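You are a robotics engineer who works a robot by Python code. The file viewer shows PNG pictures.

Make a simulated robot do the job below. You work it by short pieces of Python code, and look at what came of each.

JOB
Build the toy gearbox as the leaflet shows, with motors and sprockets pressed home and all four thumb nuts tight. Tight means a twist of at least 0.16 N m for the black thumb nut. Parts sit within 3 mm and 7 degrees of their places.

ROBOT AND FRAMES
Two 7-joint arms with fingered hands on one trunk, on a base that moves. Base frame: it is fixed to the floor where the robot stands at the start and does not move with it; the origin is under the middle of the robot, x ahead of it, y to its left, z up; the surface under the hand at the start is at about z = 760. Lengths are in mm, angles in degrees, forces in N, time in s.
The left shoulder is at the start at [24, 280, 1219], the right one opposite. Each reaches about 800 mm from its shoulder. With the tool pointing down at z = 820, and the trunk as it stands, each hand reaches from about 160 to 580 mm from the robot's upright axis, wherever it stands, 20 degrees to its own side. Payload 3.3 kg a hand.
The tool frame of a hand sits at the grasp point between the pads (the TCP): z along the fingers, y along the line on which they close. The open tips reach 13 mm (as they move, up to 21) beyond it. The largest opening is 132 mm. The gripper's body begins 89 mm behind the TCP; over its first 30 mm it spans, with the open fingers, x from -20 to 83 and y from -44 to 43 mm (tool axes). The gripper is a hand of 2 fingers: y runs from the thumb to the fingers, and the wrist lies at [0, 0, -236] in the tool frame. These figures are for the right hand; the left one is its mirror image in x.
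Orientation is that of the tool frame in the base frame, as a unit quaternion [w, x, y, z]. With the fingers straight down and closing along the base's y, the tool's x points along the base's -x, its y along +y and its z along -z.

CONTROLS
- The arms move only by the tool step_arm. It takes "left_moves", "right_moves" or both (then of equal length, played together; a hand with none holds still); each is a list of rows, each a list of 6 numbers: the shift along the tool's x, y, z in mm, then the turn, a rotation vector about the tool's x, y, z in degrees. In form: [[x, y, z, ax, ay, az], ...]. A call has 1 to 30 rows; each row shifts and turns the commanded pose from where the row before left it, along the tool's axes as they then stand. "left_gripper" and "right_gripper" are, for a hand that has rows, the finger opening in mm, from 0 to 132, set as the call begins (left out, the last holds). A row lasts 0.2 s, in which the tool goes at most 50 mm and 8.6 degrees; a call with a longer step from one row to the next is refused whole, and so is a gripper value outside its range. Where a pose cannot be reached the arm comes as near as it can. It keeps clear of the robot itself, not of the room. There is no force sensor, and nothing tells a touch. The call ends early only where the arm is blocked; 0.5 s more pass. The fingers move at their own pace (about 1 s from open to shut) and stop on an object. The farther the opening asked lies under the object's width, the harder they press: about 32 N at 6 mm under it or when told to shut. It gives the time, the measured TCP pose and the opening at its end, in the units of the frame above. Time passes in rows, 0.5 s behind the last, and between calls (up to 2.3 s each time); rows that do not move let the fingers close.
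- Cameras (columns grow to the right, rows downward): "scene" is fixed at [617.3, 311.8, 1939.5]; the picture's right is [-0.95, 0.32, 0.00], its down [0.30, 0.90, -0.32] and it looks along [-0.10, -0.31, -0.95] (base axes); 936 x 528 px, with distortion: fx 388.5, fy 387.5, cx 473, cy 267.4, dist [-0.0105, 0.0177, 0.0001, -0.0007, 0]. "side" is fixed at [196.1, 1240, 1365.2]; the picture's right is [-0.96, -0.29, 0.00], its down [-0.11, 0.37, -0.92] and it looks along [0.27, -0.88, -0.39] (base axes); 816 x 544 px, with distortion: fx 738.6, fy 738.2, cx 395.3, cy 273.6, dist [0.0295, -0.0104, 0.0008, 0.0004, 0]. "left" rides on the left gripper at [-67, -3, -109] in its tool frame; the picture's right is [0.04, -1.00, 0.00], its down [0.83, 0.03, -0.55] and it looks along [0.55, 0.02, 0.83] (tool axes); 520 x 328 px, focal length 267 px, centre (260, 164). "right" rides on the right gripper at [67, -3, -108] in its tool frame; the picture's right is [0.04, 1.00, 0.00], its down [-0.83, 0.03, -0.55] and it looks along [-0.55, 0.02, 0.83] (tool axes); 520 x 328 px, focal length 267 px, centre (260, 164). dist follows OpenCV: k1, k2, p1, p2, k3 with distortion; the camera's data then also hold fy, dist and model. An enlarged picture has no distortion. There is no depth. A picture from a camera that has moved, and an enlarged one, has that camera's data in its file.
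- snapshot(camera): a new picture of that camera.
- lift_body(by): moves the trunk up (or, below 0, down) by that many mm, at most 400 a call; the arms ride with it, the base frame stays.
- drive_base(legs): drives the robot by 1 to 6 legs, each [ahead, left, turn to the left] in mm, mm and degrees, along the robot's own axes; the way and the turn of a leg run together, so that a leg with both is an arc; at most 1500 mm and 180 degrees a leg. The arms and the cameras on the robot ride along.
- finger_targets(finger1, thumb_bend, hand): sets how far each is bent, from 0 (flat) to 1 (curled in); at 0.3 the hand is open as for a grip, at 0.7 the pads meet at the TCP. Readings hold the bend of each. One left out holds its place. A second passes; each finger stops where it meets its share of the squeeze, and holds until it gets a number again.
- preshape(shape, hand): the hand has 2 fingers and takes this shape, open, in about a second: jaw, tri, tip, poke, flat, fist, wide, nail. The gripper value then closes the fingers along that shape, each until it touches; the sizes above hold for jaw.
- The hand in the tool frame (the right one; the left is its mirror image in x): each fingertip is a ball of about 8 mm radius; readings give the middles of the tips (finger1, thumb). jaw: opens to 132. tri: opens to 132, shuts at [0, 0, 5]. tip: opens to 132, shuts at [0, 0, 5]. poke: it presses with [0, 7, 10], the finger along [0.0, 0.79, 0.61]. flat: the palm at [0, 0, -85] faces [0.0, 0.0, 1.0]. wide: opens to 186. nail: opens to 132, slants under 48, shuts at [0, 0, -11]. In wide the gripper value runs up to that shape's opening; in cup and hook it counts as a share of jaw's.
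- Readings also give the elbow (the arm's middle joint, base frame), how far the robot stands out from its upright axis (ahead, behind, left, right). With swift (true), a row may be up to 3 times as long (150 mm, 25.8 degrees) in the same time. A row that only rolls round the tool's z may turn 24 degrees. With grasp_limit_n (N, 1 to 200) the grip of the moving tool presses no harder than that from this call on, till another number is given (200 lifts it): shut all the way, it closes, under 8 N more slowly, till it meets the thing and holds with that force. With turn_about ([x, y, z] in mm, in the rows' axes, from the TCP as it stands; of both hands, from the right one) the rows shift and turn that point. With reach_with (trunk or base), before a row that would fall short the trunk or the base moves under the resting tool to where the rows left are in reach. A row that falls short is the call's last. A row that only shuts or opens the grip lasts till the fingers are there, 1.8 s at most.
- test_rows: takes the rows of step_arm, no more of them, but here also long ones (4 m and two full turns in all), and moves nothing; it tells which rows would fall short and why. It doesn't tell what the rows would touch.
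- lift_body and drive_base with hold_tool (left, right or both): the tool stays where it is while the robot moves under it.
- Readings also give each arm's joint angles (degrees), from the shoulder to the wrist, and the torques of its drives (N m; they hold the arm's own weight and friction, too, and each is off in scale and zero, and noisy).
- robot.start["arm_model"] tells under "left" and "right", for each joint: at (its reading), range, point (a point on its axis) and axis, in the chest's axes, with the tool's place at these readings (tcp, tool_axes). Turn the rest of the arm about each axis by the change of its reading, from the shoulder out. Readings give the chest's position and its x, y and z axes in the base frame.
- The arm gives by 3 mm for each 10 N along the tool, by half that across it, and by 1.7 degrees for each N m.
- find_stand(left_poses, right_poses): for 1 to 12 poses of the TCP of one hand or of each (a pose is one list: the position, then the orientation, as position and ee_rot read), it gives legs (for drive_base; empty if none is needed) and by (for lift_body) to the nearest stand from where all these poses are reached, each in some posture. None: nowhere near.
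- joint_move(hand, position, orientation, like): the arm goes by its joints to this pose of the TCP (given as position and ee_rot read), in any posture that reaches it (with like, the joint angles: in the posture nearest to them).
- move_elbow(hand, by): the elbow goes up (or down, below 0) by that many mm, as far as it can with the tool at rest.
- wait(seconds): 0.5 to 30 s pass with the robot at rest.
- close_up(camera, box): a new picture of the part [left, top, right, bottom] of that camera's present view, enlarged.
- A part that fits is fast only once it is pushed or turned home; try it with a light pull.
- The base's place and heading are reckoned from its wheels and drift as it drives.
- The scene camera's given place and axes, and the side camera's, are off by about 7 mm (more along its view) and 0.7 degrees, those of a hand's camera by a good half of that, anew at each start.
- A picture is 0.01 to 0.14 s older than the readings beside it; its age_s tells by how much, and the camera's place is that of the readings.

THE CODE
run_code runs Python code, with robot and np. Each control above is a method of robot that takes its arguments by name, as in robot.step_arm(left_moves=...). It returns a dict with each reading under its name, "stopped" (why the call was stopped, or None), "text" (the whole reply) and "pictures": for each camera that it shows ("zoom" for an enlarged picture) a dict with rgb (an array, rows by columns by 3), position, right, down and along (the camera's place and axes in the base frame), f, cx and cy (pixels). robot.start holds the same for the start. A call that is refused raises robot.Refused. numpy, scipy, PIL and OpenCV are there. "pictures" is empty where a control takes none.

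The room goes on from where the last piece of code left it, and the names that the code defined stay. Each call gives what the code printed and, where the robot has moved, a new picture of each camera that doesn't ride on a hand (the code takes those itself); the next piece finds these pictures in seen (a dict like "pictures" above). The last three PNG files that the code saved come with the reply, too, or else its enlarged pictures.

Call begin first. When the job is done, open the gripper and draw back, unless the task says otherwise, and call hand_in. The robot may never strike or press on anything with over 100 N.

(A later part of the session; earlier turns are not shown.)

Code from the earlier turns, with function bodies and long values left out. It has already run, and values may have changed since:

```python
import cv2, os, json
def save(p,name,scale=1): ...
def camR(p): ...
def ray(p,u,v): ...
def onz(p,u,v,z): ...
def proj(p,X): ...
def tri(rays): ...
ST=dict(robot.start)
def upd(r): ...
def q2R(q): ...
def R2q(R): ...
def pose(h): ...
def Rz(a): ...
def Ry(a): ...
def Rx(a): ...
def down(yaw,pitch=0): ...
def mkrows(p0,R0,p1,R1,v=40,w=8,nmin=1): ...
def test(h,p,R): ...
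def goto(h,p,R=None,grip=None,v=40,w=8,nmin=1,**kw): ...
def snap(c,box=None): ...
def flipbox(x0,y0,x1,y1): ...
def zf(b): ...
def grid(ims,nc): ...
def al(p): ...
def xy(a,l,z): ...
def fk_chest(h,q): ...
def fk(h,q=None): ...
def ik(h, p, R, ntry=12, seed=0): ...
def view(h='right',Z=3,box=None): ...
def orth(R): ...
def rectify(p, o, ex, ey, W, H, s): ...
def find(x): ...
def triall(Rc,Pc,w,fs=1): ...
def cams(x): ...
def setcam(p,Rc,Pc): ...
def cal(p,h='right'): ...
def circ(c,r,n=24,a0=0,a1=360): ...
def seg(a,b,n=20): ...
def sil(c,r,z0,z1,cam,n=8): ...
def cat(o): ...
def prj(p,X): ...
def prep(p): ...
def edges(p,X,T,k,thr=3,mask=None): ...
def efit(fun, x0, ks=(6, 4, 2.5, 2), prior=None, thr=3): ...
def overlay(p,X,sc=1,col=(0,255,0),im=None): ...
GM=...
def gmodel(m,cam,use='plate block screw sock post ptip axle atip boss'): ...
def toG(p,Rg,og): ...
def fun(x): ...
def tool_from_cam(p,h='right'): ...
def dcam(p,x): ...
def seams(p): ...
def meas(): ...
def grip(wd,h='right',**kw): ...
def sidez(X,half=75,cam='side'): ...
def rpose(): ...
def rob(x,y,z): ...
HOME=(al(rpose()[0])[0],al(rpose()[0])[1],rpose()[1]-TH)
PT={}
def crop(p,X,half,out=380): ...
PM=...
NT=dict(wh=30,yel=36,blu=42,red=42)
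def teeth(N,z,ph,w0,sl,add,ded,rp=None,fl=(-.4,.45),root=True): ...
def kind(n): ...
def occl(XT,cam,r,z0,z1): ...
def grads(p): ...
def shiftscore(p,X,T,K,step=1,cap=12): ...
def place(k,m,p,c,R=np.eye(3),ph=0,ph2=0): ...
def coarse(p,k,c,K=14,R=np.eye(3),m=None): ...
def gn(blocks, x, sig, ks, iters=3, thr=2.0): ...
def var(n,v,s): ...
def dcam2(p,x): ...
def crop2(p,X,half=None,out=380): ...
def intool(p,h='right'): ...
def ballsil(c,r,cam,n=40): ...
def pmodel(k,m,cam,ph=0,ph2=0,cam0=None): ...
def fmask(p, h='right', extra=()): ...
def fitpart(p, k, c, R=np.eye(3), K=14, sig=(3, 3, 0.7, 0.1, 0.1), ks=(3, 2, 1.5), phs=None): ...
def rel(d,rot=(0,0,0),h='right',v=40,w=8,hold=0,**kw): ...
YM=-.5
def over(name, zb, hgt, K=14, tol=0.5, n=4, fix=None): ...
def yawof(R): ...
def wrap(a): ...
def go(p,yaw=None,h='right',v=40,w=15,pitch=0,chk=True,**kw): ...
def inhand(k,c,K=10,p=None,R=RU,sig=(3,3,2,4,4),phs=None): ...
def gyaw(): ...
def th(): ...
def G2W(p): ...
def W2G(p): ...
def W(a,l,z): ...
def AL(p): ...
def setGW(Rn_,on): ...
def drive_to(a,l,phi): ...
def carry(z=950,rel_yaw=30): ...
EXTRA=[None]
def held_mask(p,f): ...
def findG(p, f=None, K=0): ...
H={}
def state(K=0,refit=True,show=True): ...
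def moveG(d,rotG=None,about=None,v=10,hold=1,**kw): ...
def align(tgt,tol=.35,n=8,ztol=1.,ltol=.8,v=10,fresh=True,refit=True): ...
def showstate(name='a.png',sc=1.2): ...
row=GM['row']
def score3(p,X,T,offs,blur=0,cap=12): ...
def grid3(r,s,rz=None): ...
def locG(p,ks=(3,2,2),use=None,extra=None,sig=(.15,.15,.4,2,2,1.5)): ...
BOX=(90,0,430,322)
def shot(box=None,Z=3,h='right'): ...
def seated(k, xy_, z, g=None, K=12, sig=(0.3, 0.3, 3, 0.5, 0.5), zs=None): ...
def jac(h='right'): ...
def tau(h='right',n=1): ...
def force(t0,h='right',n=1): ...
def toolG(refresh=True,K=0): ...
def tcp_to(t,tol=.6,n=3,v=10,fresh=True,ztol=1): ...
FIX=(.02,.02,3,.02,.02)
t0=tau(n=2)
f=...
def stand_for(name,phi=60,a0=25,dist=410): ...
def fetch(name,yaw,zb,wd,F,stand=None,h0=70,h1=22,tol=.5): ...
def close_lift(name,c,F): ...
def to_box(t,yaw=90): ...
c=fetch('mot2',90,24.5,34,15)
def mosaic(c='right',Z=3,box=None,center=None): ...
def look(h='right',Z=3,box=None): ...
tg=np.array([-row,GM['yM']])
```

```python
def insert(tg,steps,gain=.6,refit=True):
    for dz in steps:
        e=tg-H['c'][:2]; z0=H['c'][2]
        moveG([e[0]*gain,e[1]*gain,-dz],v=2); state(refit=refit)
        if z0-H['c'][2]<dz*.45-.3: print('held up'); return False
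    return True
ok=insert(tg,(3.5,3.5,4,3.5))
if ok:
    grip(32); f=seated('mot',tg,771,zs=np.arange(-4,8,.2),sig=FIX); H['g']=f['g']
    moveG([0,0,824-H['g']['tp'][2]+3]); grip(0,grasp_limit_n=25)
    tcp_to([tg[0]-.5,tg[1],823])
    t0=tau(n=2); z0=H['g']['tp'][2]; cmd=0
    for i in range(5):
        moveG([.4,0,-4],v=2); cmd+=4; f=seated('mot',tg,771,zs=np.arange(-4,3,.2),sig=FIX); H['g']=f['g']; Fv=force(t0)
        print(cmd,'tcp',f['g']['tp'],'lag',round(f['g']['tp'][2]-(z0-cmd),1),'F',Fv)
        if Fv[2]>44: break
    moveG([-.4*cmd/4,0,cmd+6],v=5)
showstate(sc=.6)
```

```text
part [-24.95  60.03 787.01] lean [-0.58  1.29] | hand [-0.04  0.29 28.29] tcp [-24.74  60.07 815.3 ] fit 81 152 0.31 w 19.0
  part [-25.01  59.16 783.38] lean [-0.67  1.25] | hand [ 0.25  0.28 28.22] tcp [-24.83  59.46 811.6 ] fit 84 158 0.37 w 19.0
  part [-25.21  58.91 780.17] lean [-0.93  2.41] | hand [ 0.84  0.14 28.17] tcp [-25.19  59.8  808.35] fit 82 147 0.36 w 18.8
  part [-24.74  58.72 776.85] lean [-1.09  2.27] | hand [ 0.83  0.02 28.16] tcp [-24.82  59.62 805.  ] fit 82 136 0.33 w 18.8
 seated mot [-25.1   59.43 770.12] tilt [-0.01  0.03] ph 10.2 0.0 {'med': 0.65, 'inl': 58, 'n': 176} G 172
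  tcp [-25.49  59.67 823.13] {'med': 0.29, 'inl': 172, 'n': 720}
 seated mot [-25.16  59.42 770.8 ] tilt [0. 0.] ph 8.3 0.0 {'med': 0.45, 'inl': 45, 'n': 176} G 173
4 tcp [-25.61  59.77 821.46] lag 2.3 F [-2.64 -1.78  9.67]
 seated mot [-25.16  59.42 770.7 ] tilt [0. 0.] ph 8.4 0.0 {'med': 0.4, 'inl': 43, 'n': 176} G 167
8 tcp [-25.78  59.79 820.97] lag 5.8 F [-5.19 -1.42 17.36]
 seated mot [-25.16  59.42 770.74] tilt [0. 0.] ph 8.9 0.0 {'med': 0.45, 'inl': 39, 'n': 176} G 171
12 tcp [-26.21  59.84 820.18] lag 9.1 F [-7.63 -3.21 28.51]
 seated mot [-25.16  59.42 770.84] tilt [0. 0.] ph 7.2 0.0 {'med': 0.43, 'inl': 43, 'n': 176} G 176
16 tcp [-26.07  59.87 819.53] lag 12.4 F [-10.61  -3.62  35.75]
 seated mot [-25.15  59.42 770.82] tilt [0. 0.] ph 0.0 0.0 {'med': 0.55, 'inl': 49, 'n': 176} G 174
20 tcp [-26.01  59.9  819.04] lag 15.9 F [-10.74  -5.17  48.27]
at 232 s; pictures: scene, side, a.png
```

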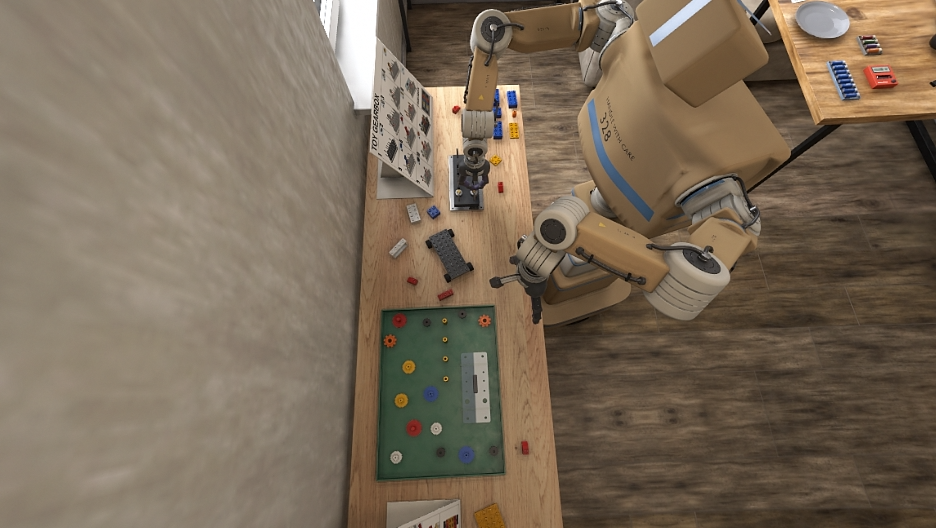

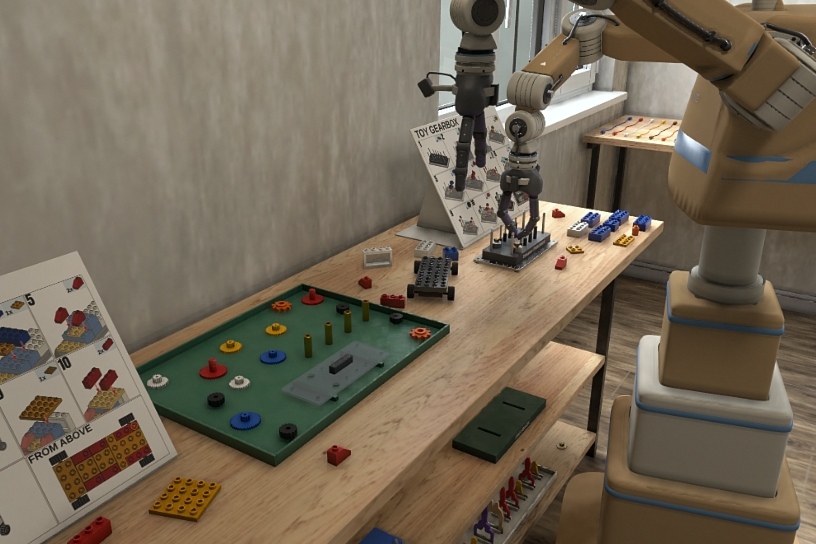

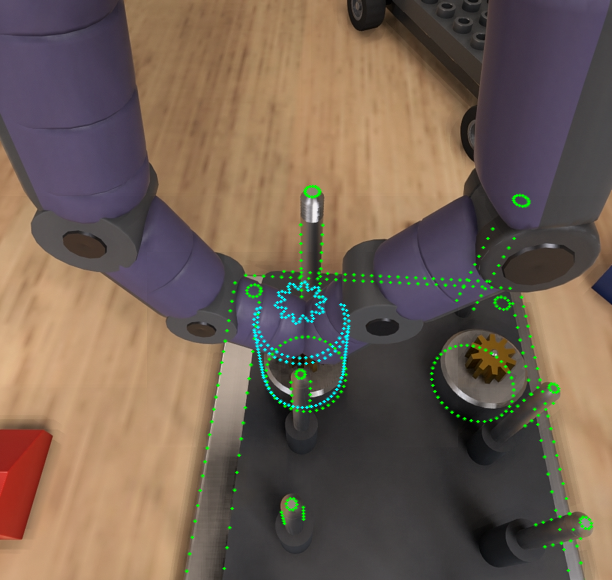

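```python
grip(32,grasp_limit_n=4); tcp_to([tg[0]-.5,tg[1],803],v=10)
f=seated('mot',tg,771,zs=np.arange(-4,8,.2),sig=FIX)
grip(0,grasp_limit_n=4); print(ST['right_grip_width']); t0=tau(n=2)
for i in range(2):
    rel([0,0,-1.7],v=1,hold=1); f=seated('mot',tg,771,zs=np.arange(-4,8,.2),sig=FIX); print(f['g']['tp'],force(t0))
grip(32); rel([0,0,-55],v=15)
go(G2W([0,55,880]),gyaw()+90); grip(100); g=findG(shot())
MP={}
for s in(-1,1): MP[s]=seated('mot',[s*row,GM['yM']],771,g=g,zs=np.arange(-4,8,.2),sig=FIX)
save(grid([crop2(g,MP[s]['X'],out=500) for s in(-1,1)],2),'a.png')
```

```text
tcp [-25.56  59.69 802.14] {'med': 0.35, 'inl': 171, 'n': 720}
 seated mot [-25.18  59.4  771.18] tilt [ 0.01 -0.  ] ph 9.9 0.0 {'med': 0.48, 'inl': 100, 'n': 176} G 167
20.7
 seated mot [-25.16  59.41 771.13] tilt [ 0. -0.] ph 9.9 0.0 {'med': 0.38, 'inl': 86, 'n': 176} G 155
[-25.64  59.44 803.77] [-0.32  1.22 -4.22]
 seated mot [-25.18  59.41 771.12] tilt [ 0.   -0.01] ph 10.0 0.0 {'med': 0.41, 'inl': 86, 'n': 176} G 165
[-26.13  59.18 804.95] [ 1.24  1.1  -6.53]
 seated mot [-25.17  59.41 771.06] tilt [0. 0.] ph 10.0 0.0 {'med': 0.44, 'inl': 119, 'n': 176} G 299
 seated mot [ 25.16  59.41 771.06] tilt [ 0. -0.] ph 12.3 0.0 {'med': 0.46, 'inl': 129, 'n': 176} G 299
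at 242 s; pictures: scene, side, a.png
```

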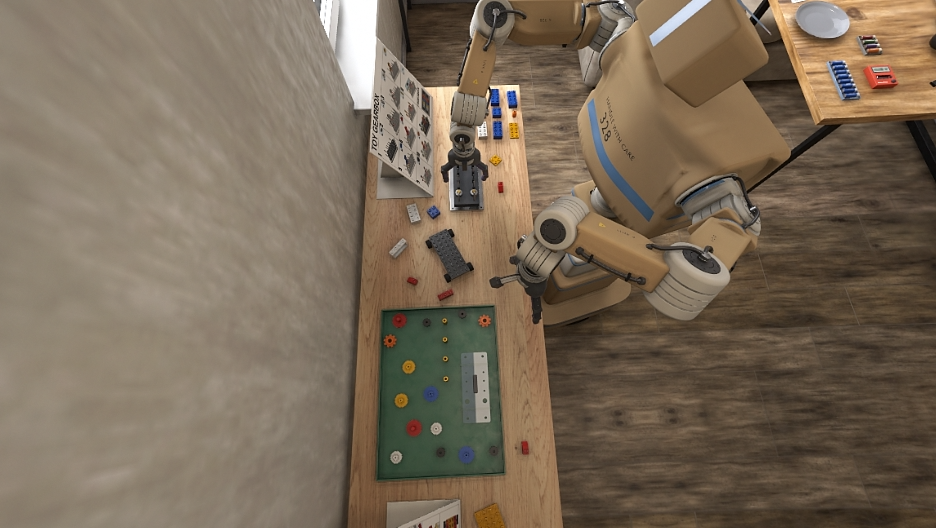

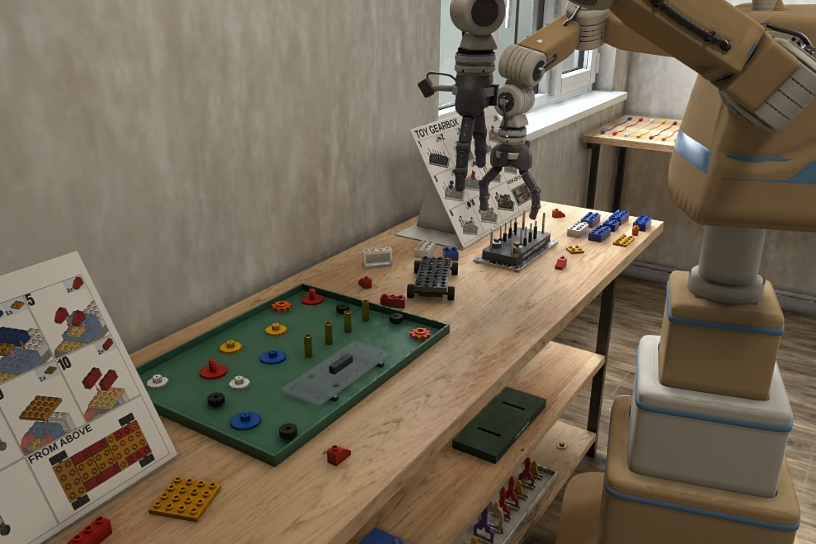

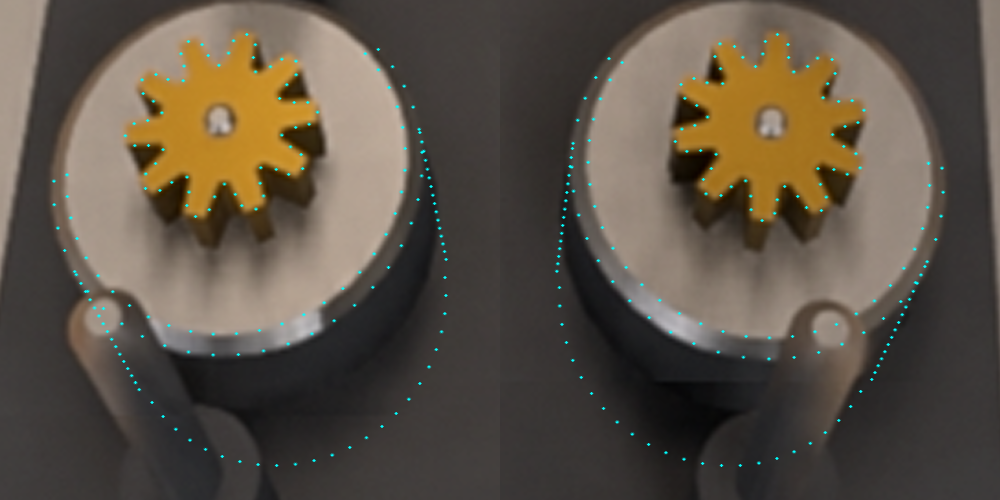

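```python
c=fetch('wh1',90,13.0,24,8,tol=.5)
save(crop2(H['pre']['p'],H['pre']['X'],half=200,out=700),'a.png'); print(c,ST['right_fingertips'])
```

```text
stand [ 27.3  420.12] 60.1
[105.2, 52.3, -128.1, 90.0, -62.9, 8.3, 7.0]
 over wh1 70 [-2.71  1.83  1.13] {'med': 0.13, 'inl': 256, 'n': 276} 765.5
 over wh1 70 [ 0.26 -0.09 -0.09] {'med': 0.15, 'inl': 253, 'n': 276} 765.8
 shift [-1.49  1.74  0.  ]
 over wh1 22 [-0.15 -0.52 -1.02] {'med': 0.24, 'inl': 245, 'n': 276} 764.9
 over wh1 22 [ 0.33 -0.37 -0.79] {'med': 0.24, 'inl': 248, 'n': 276} 764.9
 over wh1 0 [-1.12  1.1  -0.28] {'med': 0.27, 'inl': 187, 'n': 276} 766.0
 over wh1 0 [ 1.23 -1.15 -0.09] {'med': 0.31, 'inl': 184, 'n': 276} 764.7
 over wh1 0 [-0.21  0.09  0.16] {'med': 0.3, 'inl': 178, 'n': 276} 764.8
[-0.21 -0.41 18.16] [[0.0, 19.5, 5.0], [-0.4, -20.6, 4.8]]
at 259 s; pictures: scene, side, a.png
```

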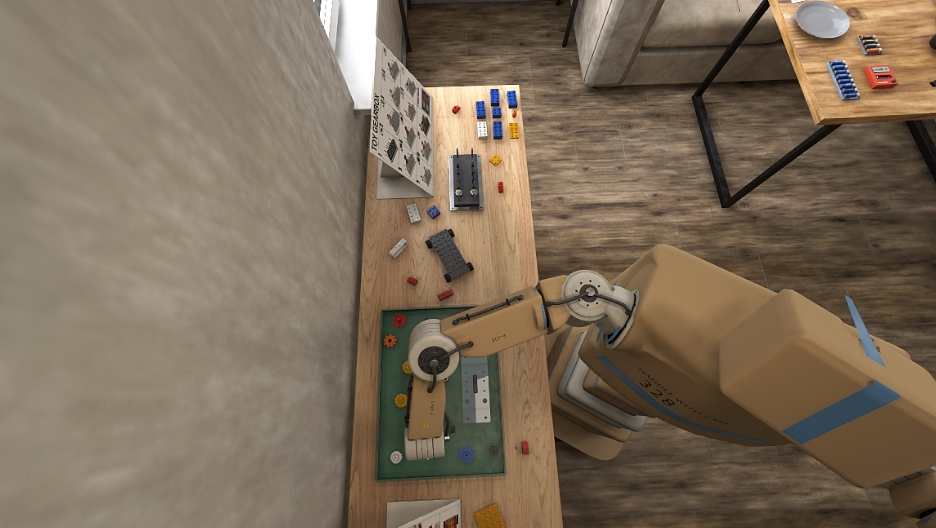

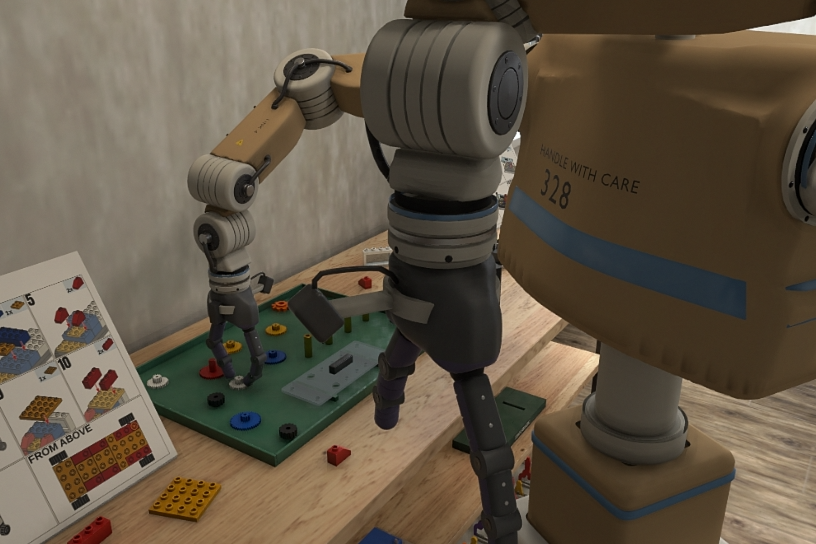

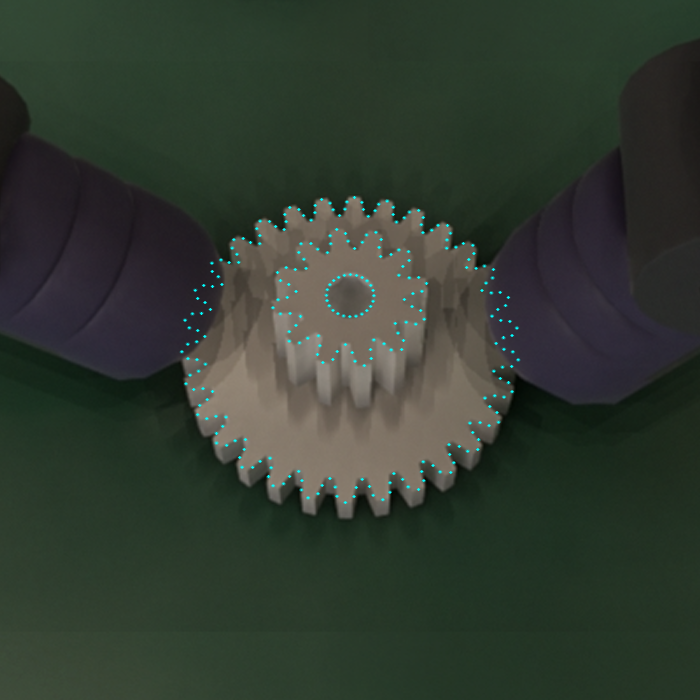

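```python
close_lift('wh1',c,8); print(ST['right_fingertips'])
```

```text
inhand wh [ 0.08  0.18 18.26] lean [-0.25 -0.1 ] {'med': 0.25, 'inl': 90, 'n': 276} w 6.9 ph 3.2
 inhand wh [-1.12 -0.63 18.24] lean [-0.78  0.31] {'med': 0.31, 'inl': 9, 'n': 276} w 0.2 ph 9.0
[[-0.7, 8.0, 5.2], [-0.2, -3.8, 3.8]]
at 262 s; pictures: scene, side, a.png
```

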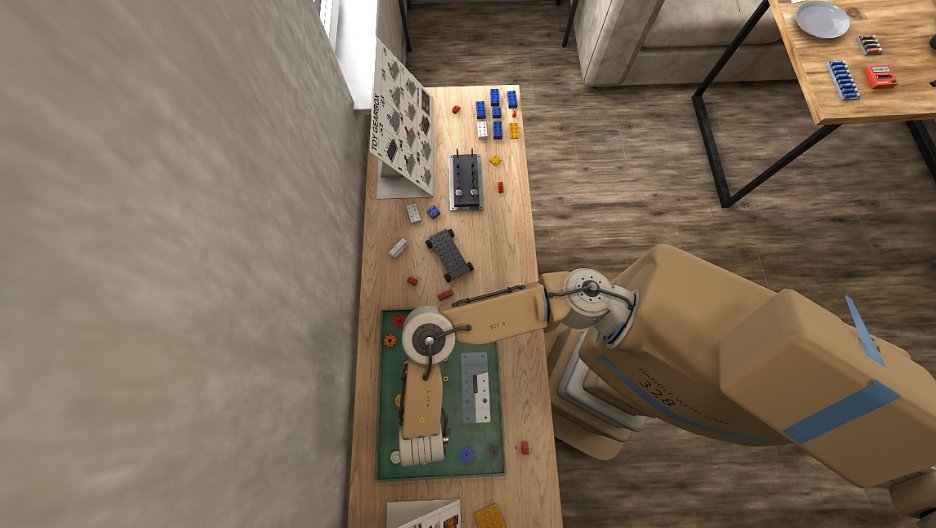

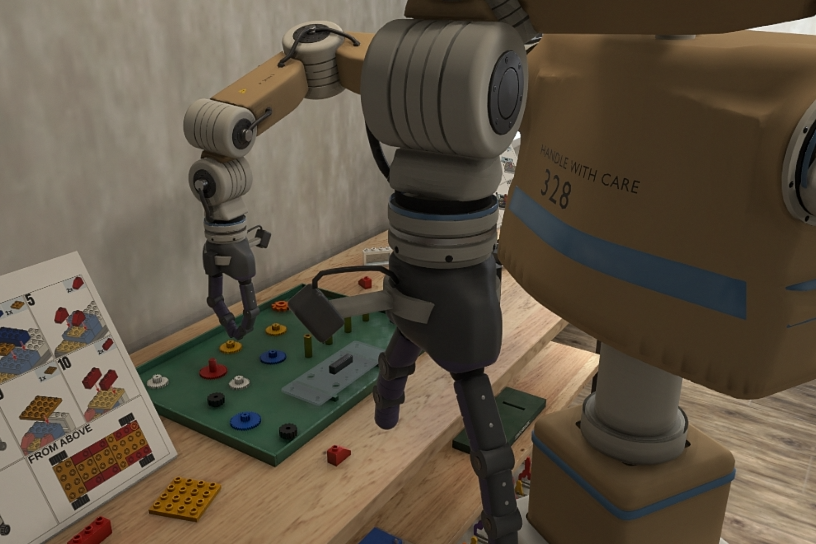

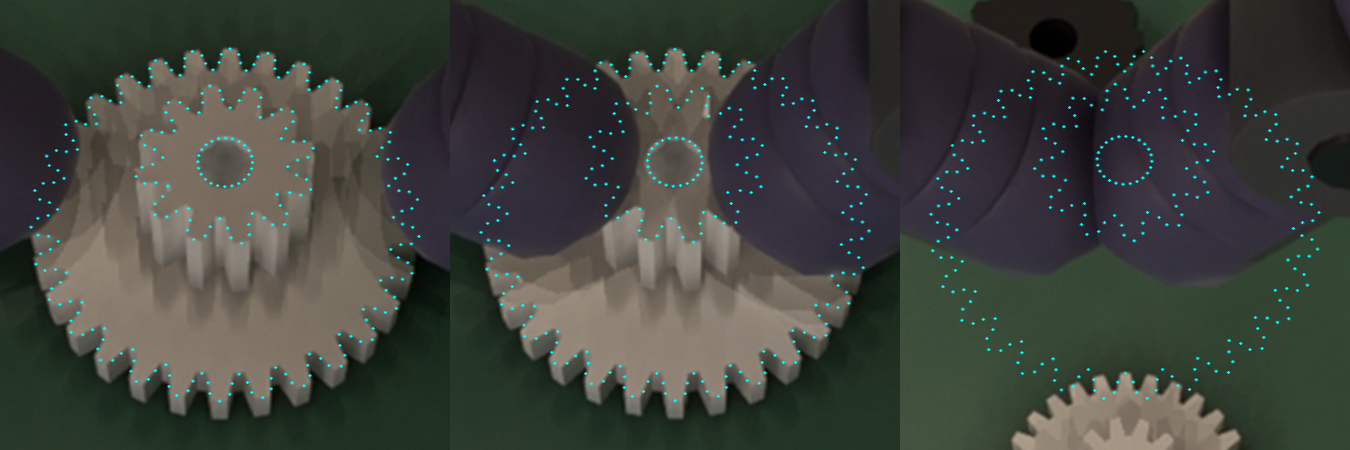

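```python
grip(30); f,d=over('wh1',13,70,K=25,tol=3,n=0)
grip(20); rel(d+[0,0,55],v=15); f,d=over('wh1',13,15,tol=.7)
rel(d*.7+[0,0,14],v=8,hold=1); f,d=over('wh1',13,1,tol=.5); t0=tau(n=2)
for i in range(4):
    rel([0,0,1.2],hold=1); f,d=over('wh1',0,0,n=0); Fv=force(t0); print('ball centre over floor',round(d[2],2),Fv,ST['right_fingertips'])
    if Fv[2]>3: break
save(crop2(f['p'],f['X'],half=200,out=700),'a.png')
```

```text
over wh1 70 [-0.78 -0.46  5.15] {'med': 0.16, 'inl': 260, 'n': 276} 766.5
 over wh1 15 [ 0.74  0.22 -0.44] {'med': 0.27, 'inl': 213, 'n': 276} 765.7
 over wh1 15 [1.32 0.46 0.95] {'med': 0.25, 'inl': 223, 'n': 276} 764.5
 over wh1 15 [-0.78 -0.7  -0.14] {'med': 0.25, 'inl': 210, 'n': 276} 765.6
 over wh1 15 [-0.12  0.46 -0.03] {'med': 0.23, 'inl': 211, 'n': 276} 766.0
 over wh1 1 [-0.11  0.89 -0.17] {'med': 0.29, 'inl': 178, 'n': 276} 764.0
 over wh1 1 [-0.57  0.15  0.08] {'med': 0.26, 'inl': 177, 'n': 276} 765.9
 over wh1 1 [ 0.22 -0.53 -0.6 ] {'med': 0.27, 'inl': 171, 'n': 276} 764.8
 over wh1 1 [ 0.17 -0.6  -0.68] {'med': 0.29, 'inl': 169, 'n': 276} 764.9
 over wh1 1 [-0.35 -0.35  0.59] {'med': 0.28, 'inl': 172, 'n': 276} 765.8
 over wh1 0 [-0.03  0.09 13.47] {'med': 0.27, 'inl': 167, 'n': 276} 766.2
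ball centre over floor 13.47 [ 0.31  0.56 -0.13] [[-0.2, 17.9, 5.2], [0.1, -18.7, 3.8]]
 over wh1 0 [-0.47  0.33 12.47] {'med': 0.28, 'inl': 166, 'n': 276} 764.7
ball centre over floor 12.47 [0.08 0.17 0.26] [[-0.2, 17.9, 5.2], [0.1, -18.7, 3.8]]
 over wh1 0 [ 0.18  0.66 10.56] {'med': 0.27, 'inl': 166, 'n': 276} 765.6
ball centre over floor 10.56 [ 0.26 -0.05 -0.07] [[-0.2, 17.9, 5.2], [0.1, -18.7, 3.8]]
 over wh1 0 [-0.13 -0.34  9.82] {'med': 0.28, 'inl': 168, 'n': 276} 765.0
ball centre over floor 9.82 [ 0.02  0.67 -0.62] [[-0.2, 17.9, 5.2], [0.1, -18.7, 3.8]]
at 273 s; pictures: scene, side, a.png
```

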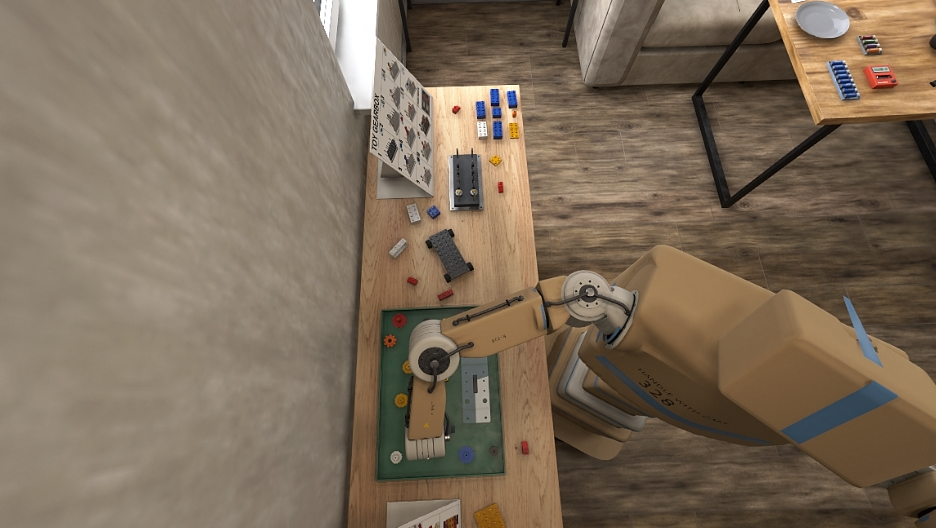

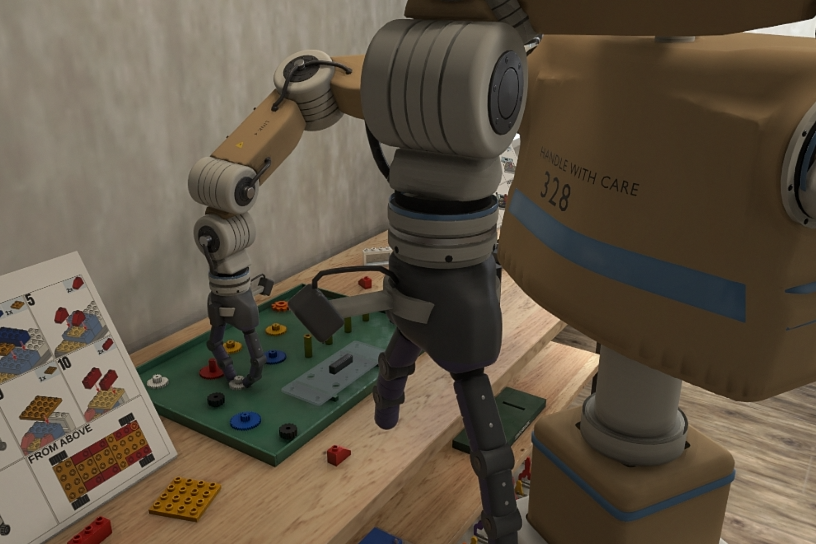

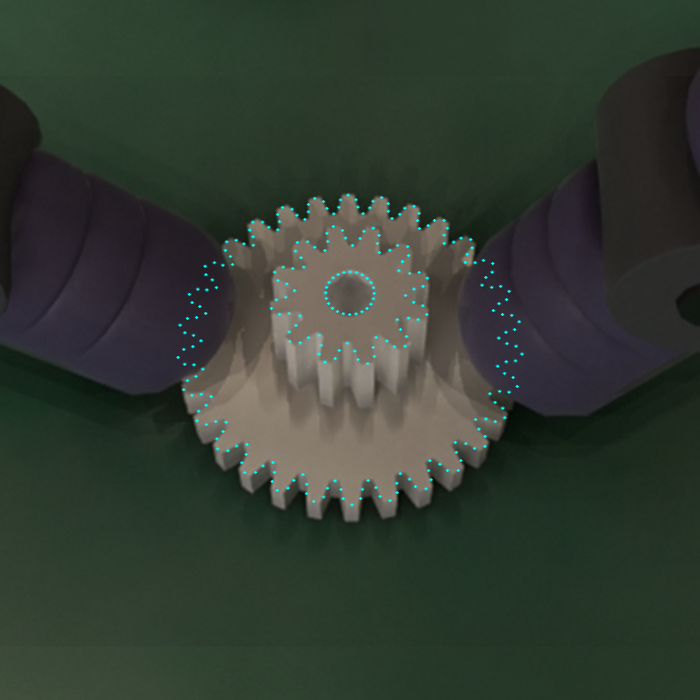

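```python
grip(0,grasp_limit_n=6); print(ST['right_grip_width'],ST['right_fingertips'],force(t0))
h1=inhand('wh',[0,YM,14.8],sig=(3,3,1,2,2)); hs=[h1]
for dz in(3,4):
    rel([0,0,-dz],v=2,hold=2); hs.append(inhand('wh',hs[-1]['c'],K=20,sig=(3,3,2,4,4))); print(ST['right_fingertips'])
save(grid([crop2(h['p'],h['X'],half=150,out=500) for h in hs],3),'a.png')
```

```text
10.6 [[-0.2, 15.3, 5.9], [-0.1, -14.0, 4.6]] [0.35 0.58 1.68]
 inhand wh [ 0.04 -1.27 15.93] lean [-0.09 -0.21] {'med': 0.25, 'inl': 135, 'n': 276} w 10.6 ph 3.7
 inhand wh [-0.11 -1.4  15.82] lean [0.02 0.01] {'med': 0.24, 'inl': 133, 'n': 276} w 12.6 ph 3.7
[[0.8, 14.8, 5.7], [-0.1, -14.0, 4.6]]
 inhand wh [-0.21 -1.39 16.01] lean [0.07 0.03] {'med': 0.26, 'inl': 124, 'n': 276} w 12.6 ph 3.7
[[0.8, 14.8, 5.7], [-0.1, -14.0, 4.6]]
at 276 s; pictures: scene, side, a.png
```

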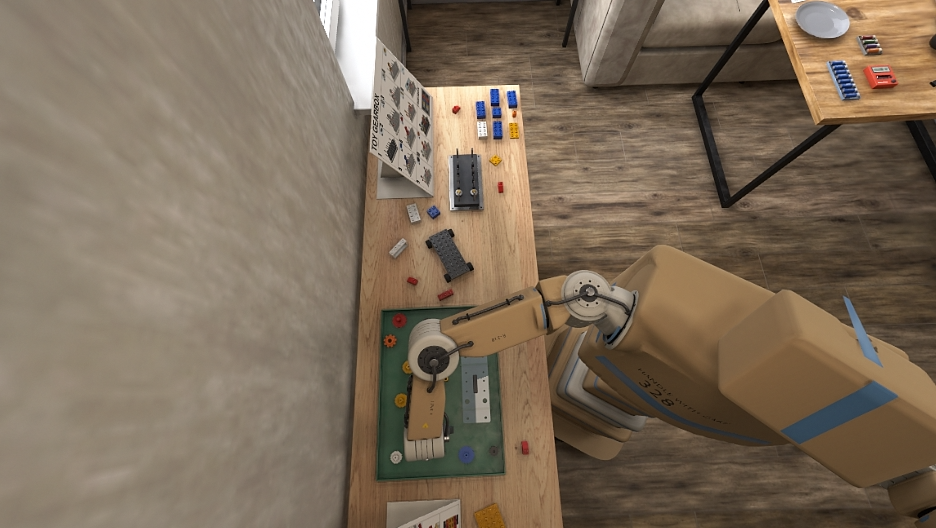

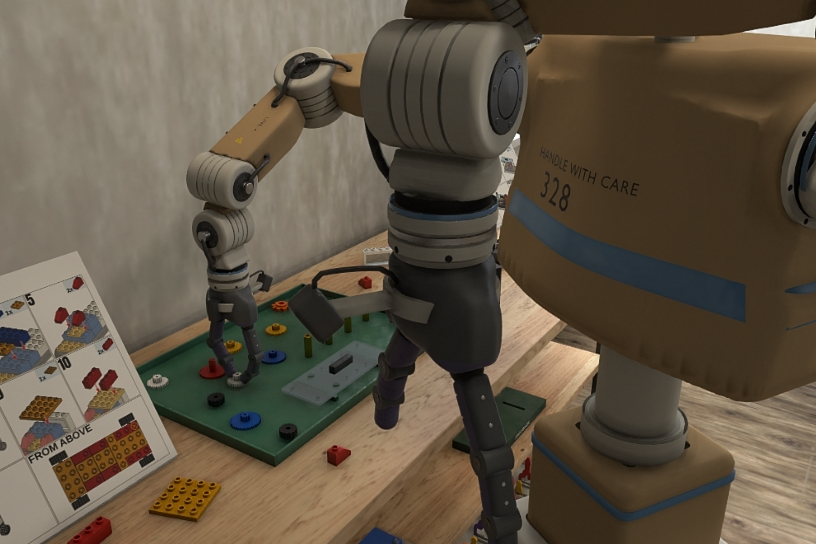

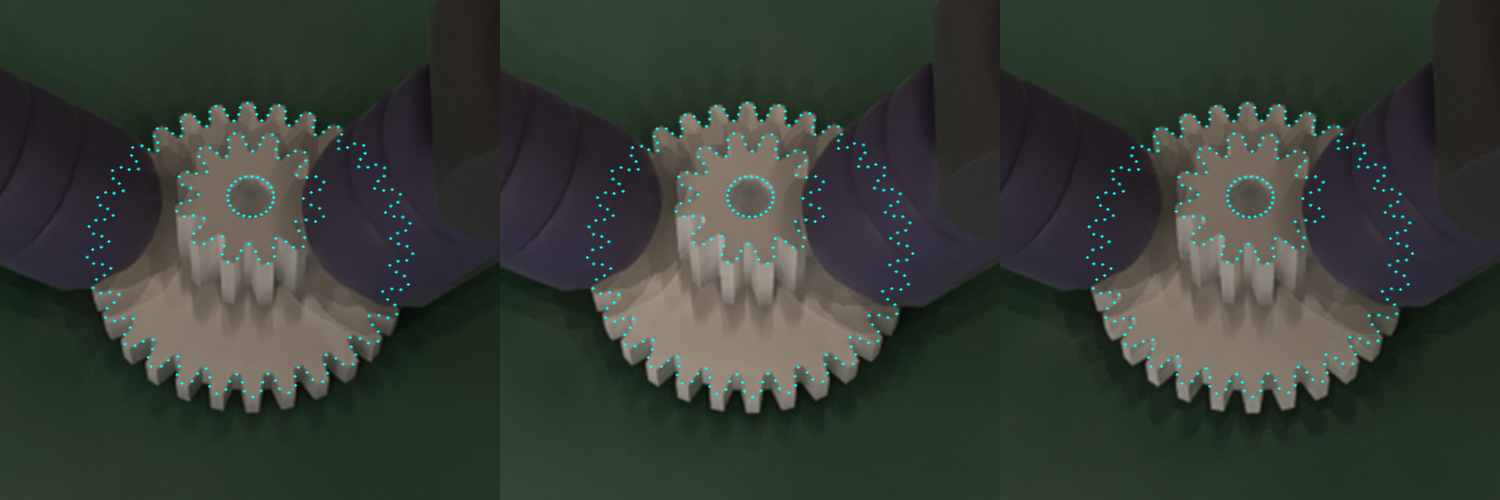

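```python
rel([0,0,-12],v=6,hold=3); h=inhand('wh',hs[-1]['c'],sig=(3,3,.3,4,4)); assert h['info']['inl']>80 and abs(h['c'][2]-16)<1
rel([0,0,-50],v=20); h=inhand('wh',h['c'],sig=(3,3,.3,4,4)); assert h['info']['inl']>80; H['f']=h
def state(K=0,refit=True,show=True):
    p=shot(); h=H['f']
    if refit:
        h=fitpart(intool(p),h['k'],h['c'],h['R'],6,(2,2,H.get('zs',.15),3,3)); H['f']=h
    g=findG(p,h,K); H['g']=g; H['p']=p
    c=g['tp']+g['tR']@h['c']; ax=g['tR']@h['R'][:,2]; H['c']=c; H['ax']=ax
    e=g['tR']@h['R']@[np.cos(np.radians(h['ph'])),np.sin(np.radians(h['ph'])),0]; H['ph']=np.degrees(np.arctan2(e[1],e[0]))
    if show: print('  part',c,'lean',np.degrees(ax[:2]),'| hand',h['c'],'tcp',g['tp'],'fit',h['info']['inl'],g['info']['inl'],g['info']['med'],'w',ST['right_grip_width'])
    return c,ax,g
PLACED={}
for s in(-1,1): PLACED[(0,s)]=dict(k='mot',c=MP[s]['c'],ph=MP[s]['ph'],ph2=0)
def extra_parts(cam):
    o=[]
    for s in(-1,1):
        c=np.array([s*row,GM['yM'],771.06]); o.append(circ(c+[0,0,PM['mh']],PM['mrt'],30))
    return cat(o)
EXTRA[0]=extra_parts; GUSE='plate block screw post ptip axle atip'
def mesh_err(i,s):
    prev=PLACED[(i-1,s)]; n1=10 if i==1 else 12; php=prev['ph'] if i==1 else prev['ph2']
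    N=NT[H['f']['k']]; u=((-90-php)/(360/n1))%1; want=90-360/N*(.5-u); P=360/N
    return (want-H['ph']+P/2)%P-P/2
tg=np.array([row,GM['y1']]); to_box(tg)
align([*tg,846],tol=1.2,ztol=2,fresh=False); e=mesh_err(1,1); print('mesh',e); moveG([0,0,0],[0,0,e])
align([*tg,836.6],tol=.35,ztol=.9); print('mesh',mesh_err(1,1)); showstate(sc=.9)
```

```text
inhand wh [-0.25 -1.4  16.11] lean [0.04 0.12] {'med': 0.31, 'inl': 127, 'n': 276} w 12.6 ph 3.7
 inhand wh [-0.29 -1.38 16.11] lean [0.27 0.1 ] {'med': 0.26, 'inl': 152, 'n': 276} w 12.6 ph 3.7
stand [  19.86 -127.18] 16.5
 G search [-2.28 -3.07  0.  ] 0.3 386
  part [ 16.05  31.26 888.45] lean [-0.62  0.25] | hand [-0.38 -1.56 16.11] tcp [ 14.5   30.98 904.56] fit 142 206 0.17 w 12.6
  part [ 26.03  38.83 846.35] lean [-0.6   0.14] | hand [-0.39 -1.56 16.06] tcp [ 24.48  38.55 862.42] fit 150 203 0.21 w 12.6
mesh 3.804641678964714
  part [ 25.3   39.02 846.18] lean [-0.48 -0.15] | hand [-0.37 -1.56 16.02] tcp [ 23.79  38.59 862.2 ] fit 145 201 0.19 w 12.6
  part [ 25.69  39.47 836.84] lean [-0.42 -0.2 ] | hand [-0.36 -1.56 15.99] tcp [ 24.2   39.05 852.84] fit 144 199 0.21 w 12.6
  part [ 25.    39.33 837.38] lean [-0.51 -0.19] | hand [-0.35 -1.56 15.98] tcp [ 23.49  38.92 853.36] fit 142 197 0.21 w 12.6
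mesh 0.21294386643550922
at 290 s; pictures: scene, side, a.png
```

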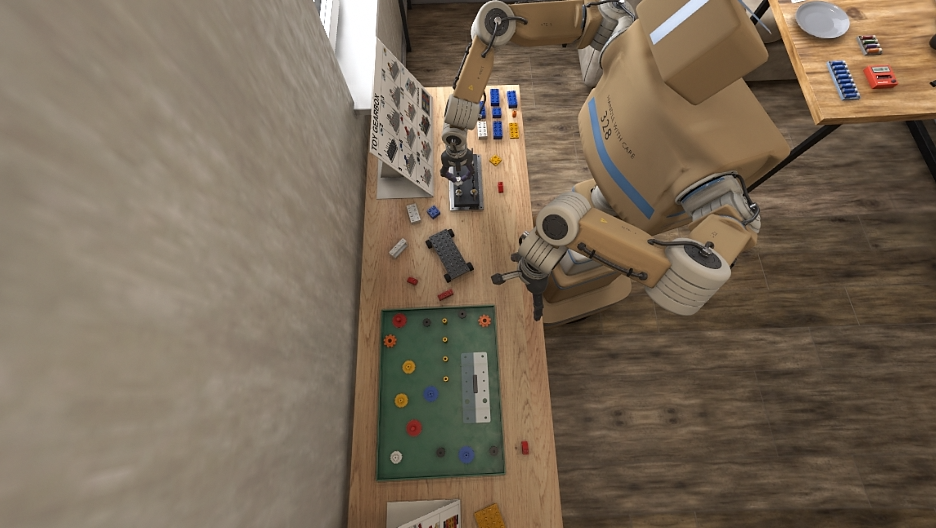

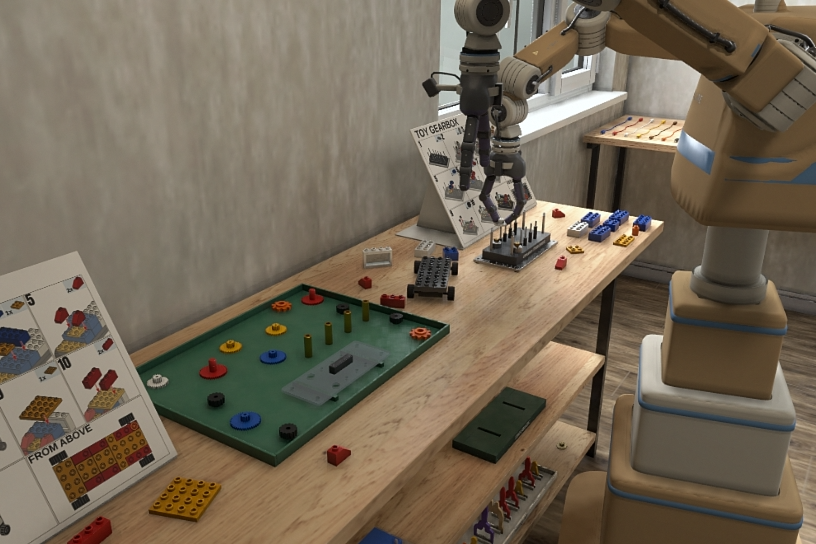

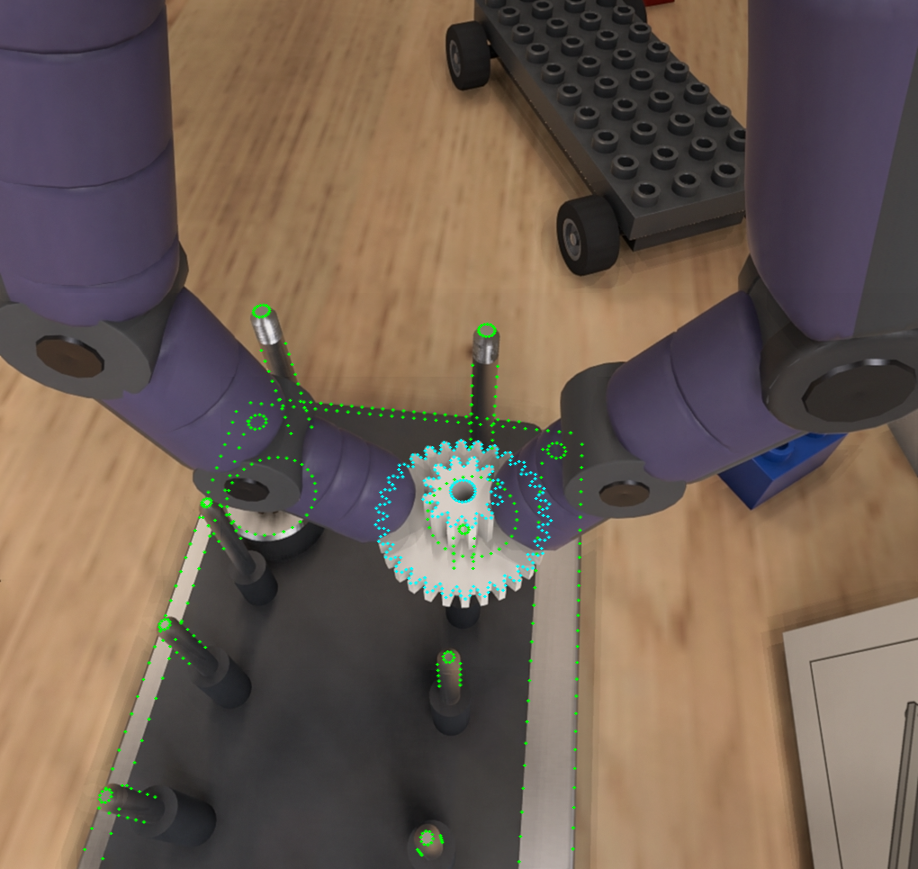

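```python
moveG([0,0,2],[0,0,-24]); align([*tg,836.6],tol=.35,ztol=.9); print('mesh',mesh_err(1,1))
t0=tau(); ok=insert(tg,(3.5,3,4)); print(ok,force(t0)); showstate(sc=.9)
```

```text
part [ 25.46  39.64 839.01] lean [-0.24  0.11] | hand [-0.35 -1.53 15.97] tcp [ 23.98  39.9  854.99] fit 152 203 0.18 w 12.6
  part [ 25.29  39.31 836.68] lean [-0.24  0.12] | hand [-0.34 -1.53 15.97] tcp [ 23.81  39.57 852.66] fit 151 208 0.18 w 12.6
mesh -0.1154779101143788
  part [ 24.86  38.83 832.99] lean [-0.24  0.14] | hand [-0.33 -1.56 15.95] tcp [ 23.36  39.1  848.95] fit 152 206 0.18 w 12.6
  part [ 25.1   39.49 829.42] lean [-0.17  0.27] | hand [-0.31 -1.51 15.96] tcp [ 23.66  39.79 845.39] fit 152 210 0.2 w 12.6
  part [ 25.38  39.35 826.18] lean [-0.29  0.14] | hand [-0.31 -1.47 15.99] tcp [ 23.98  39.63 842.18] fit 150 202 0.2 w 12.7
True [-1.89 -1.36  0.18]
at 294 s; pictures: scene, side, a.png
```

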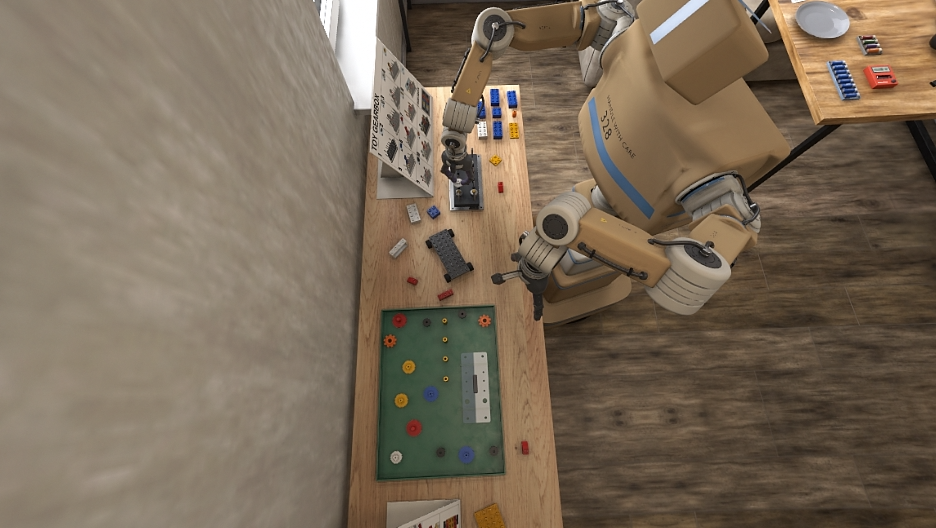

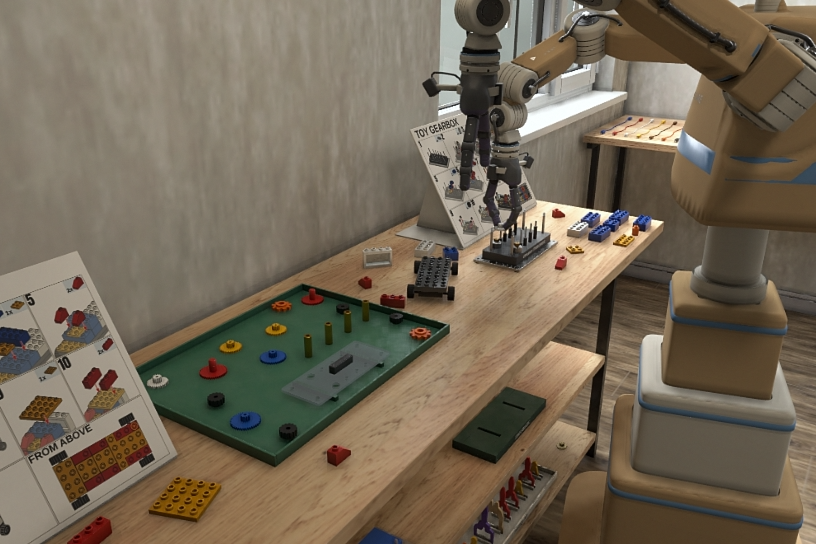

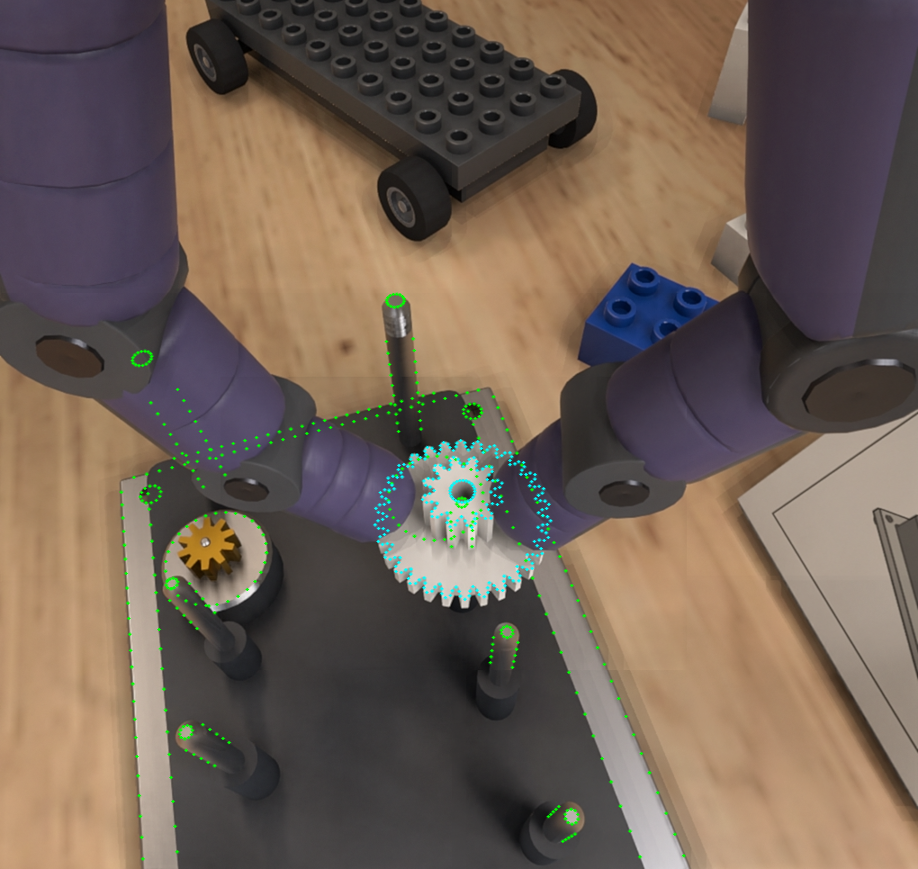

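```python
ok=insert(tg,(6,5.5,4.5)); print('mesh',mesh_err(1,1),force(t0))
if ok: ok=insert(tg,(3.5,H['c'][2]-3.5-803.3)); print(force(t0))
if ok:
    grip(21); f=seated('wh',tg,803,zs=np.arange(-3,8,.2),sig=FIX); H['g']=f['g']
    save(crop2(f['p'],f['X'],half=230,out=800),'a.png')
else: showstate()
```

```text
part [ 25.42  39.29 819.99] lean [-0.46  0.27] | hand [ 0.47 -1.52 16.01] tcp [ 24.24  40.3  836.01] fit 146 205 0.24 w 12.7
  part [ 25.49  39.1  814.27] lean [-1.22  0.81] | hand [ 0.36 -1.5  16.  ] tcp [ 24.3   40.01 830.28] fit 133 203 0.25 w 13.0
  part [ 25.26  39.44 810.06] lean [-1.25  0.35] | hand [ 0.35 -1.94 16.02] tcp [ 23.65  40.49 826.08] fit 132 196 0.25 w 12.8
mesh -0.16579284272708605 [ 0.15 -0.21  0.43]
  part [ 25.39  39.04 806.11] lean [-0.97  0.65] | hand [ 0.35 -1.86 16.07] tcp [ 23.86  40.06 822.19] fit 109 188 0.3 w 12.8
  part [ 25.34  38.94 803.54] lean [-1.02  0.58] | hand [ 0.32 -1.81 16.1 ] tcp [ 23.85  39.91 819.64] fit 115 194 0.31 w 12.8
[-0.21  1.17 -0.6 ]
 seated wh [ 25.26  39.22 802.99] tilt [0.01 0.01] ph 2.4 26.2 {'med': 0.54, 'inl': 130, 'n': 276} G 222
at 300 s; pictures: scene, side, a.png
```

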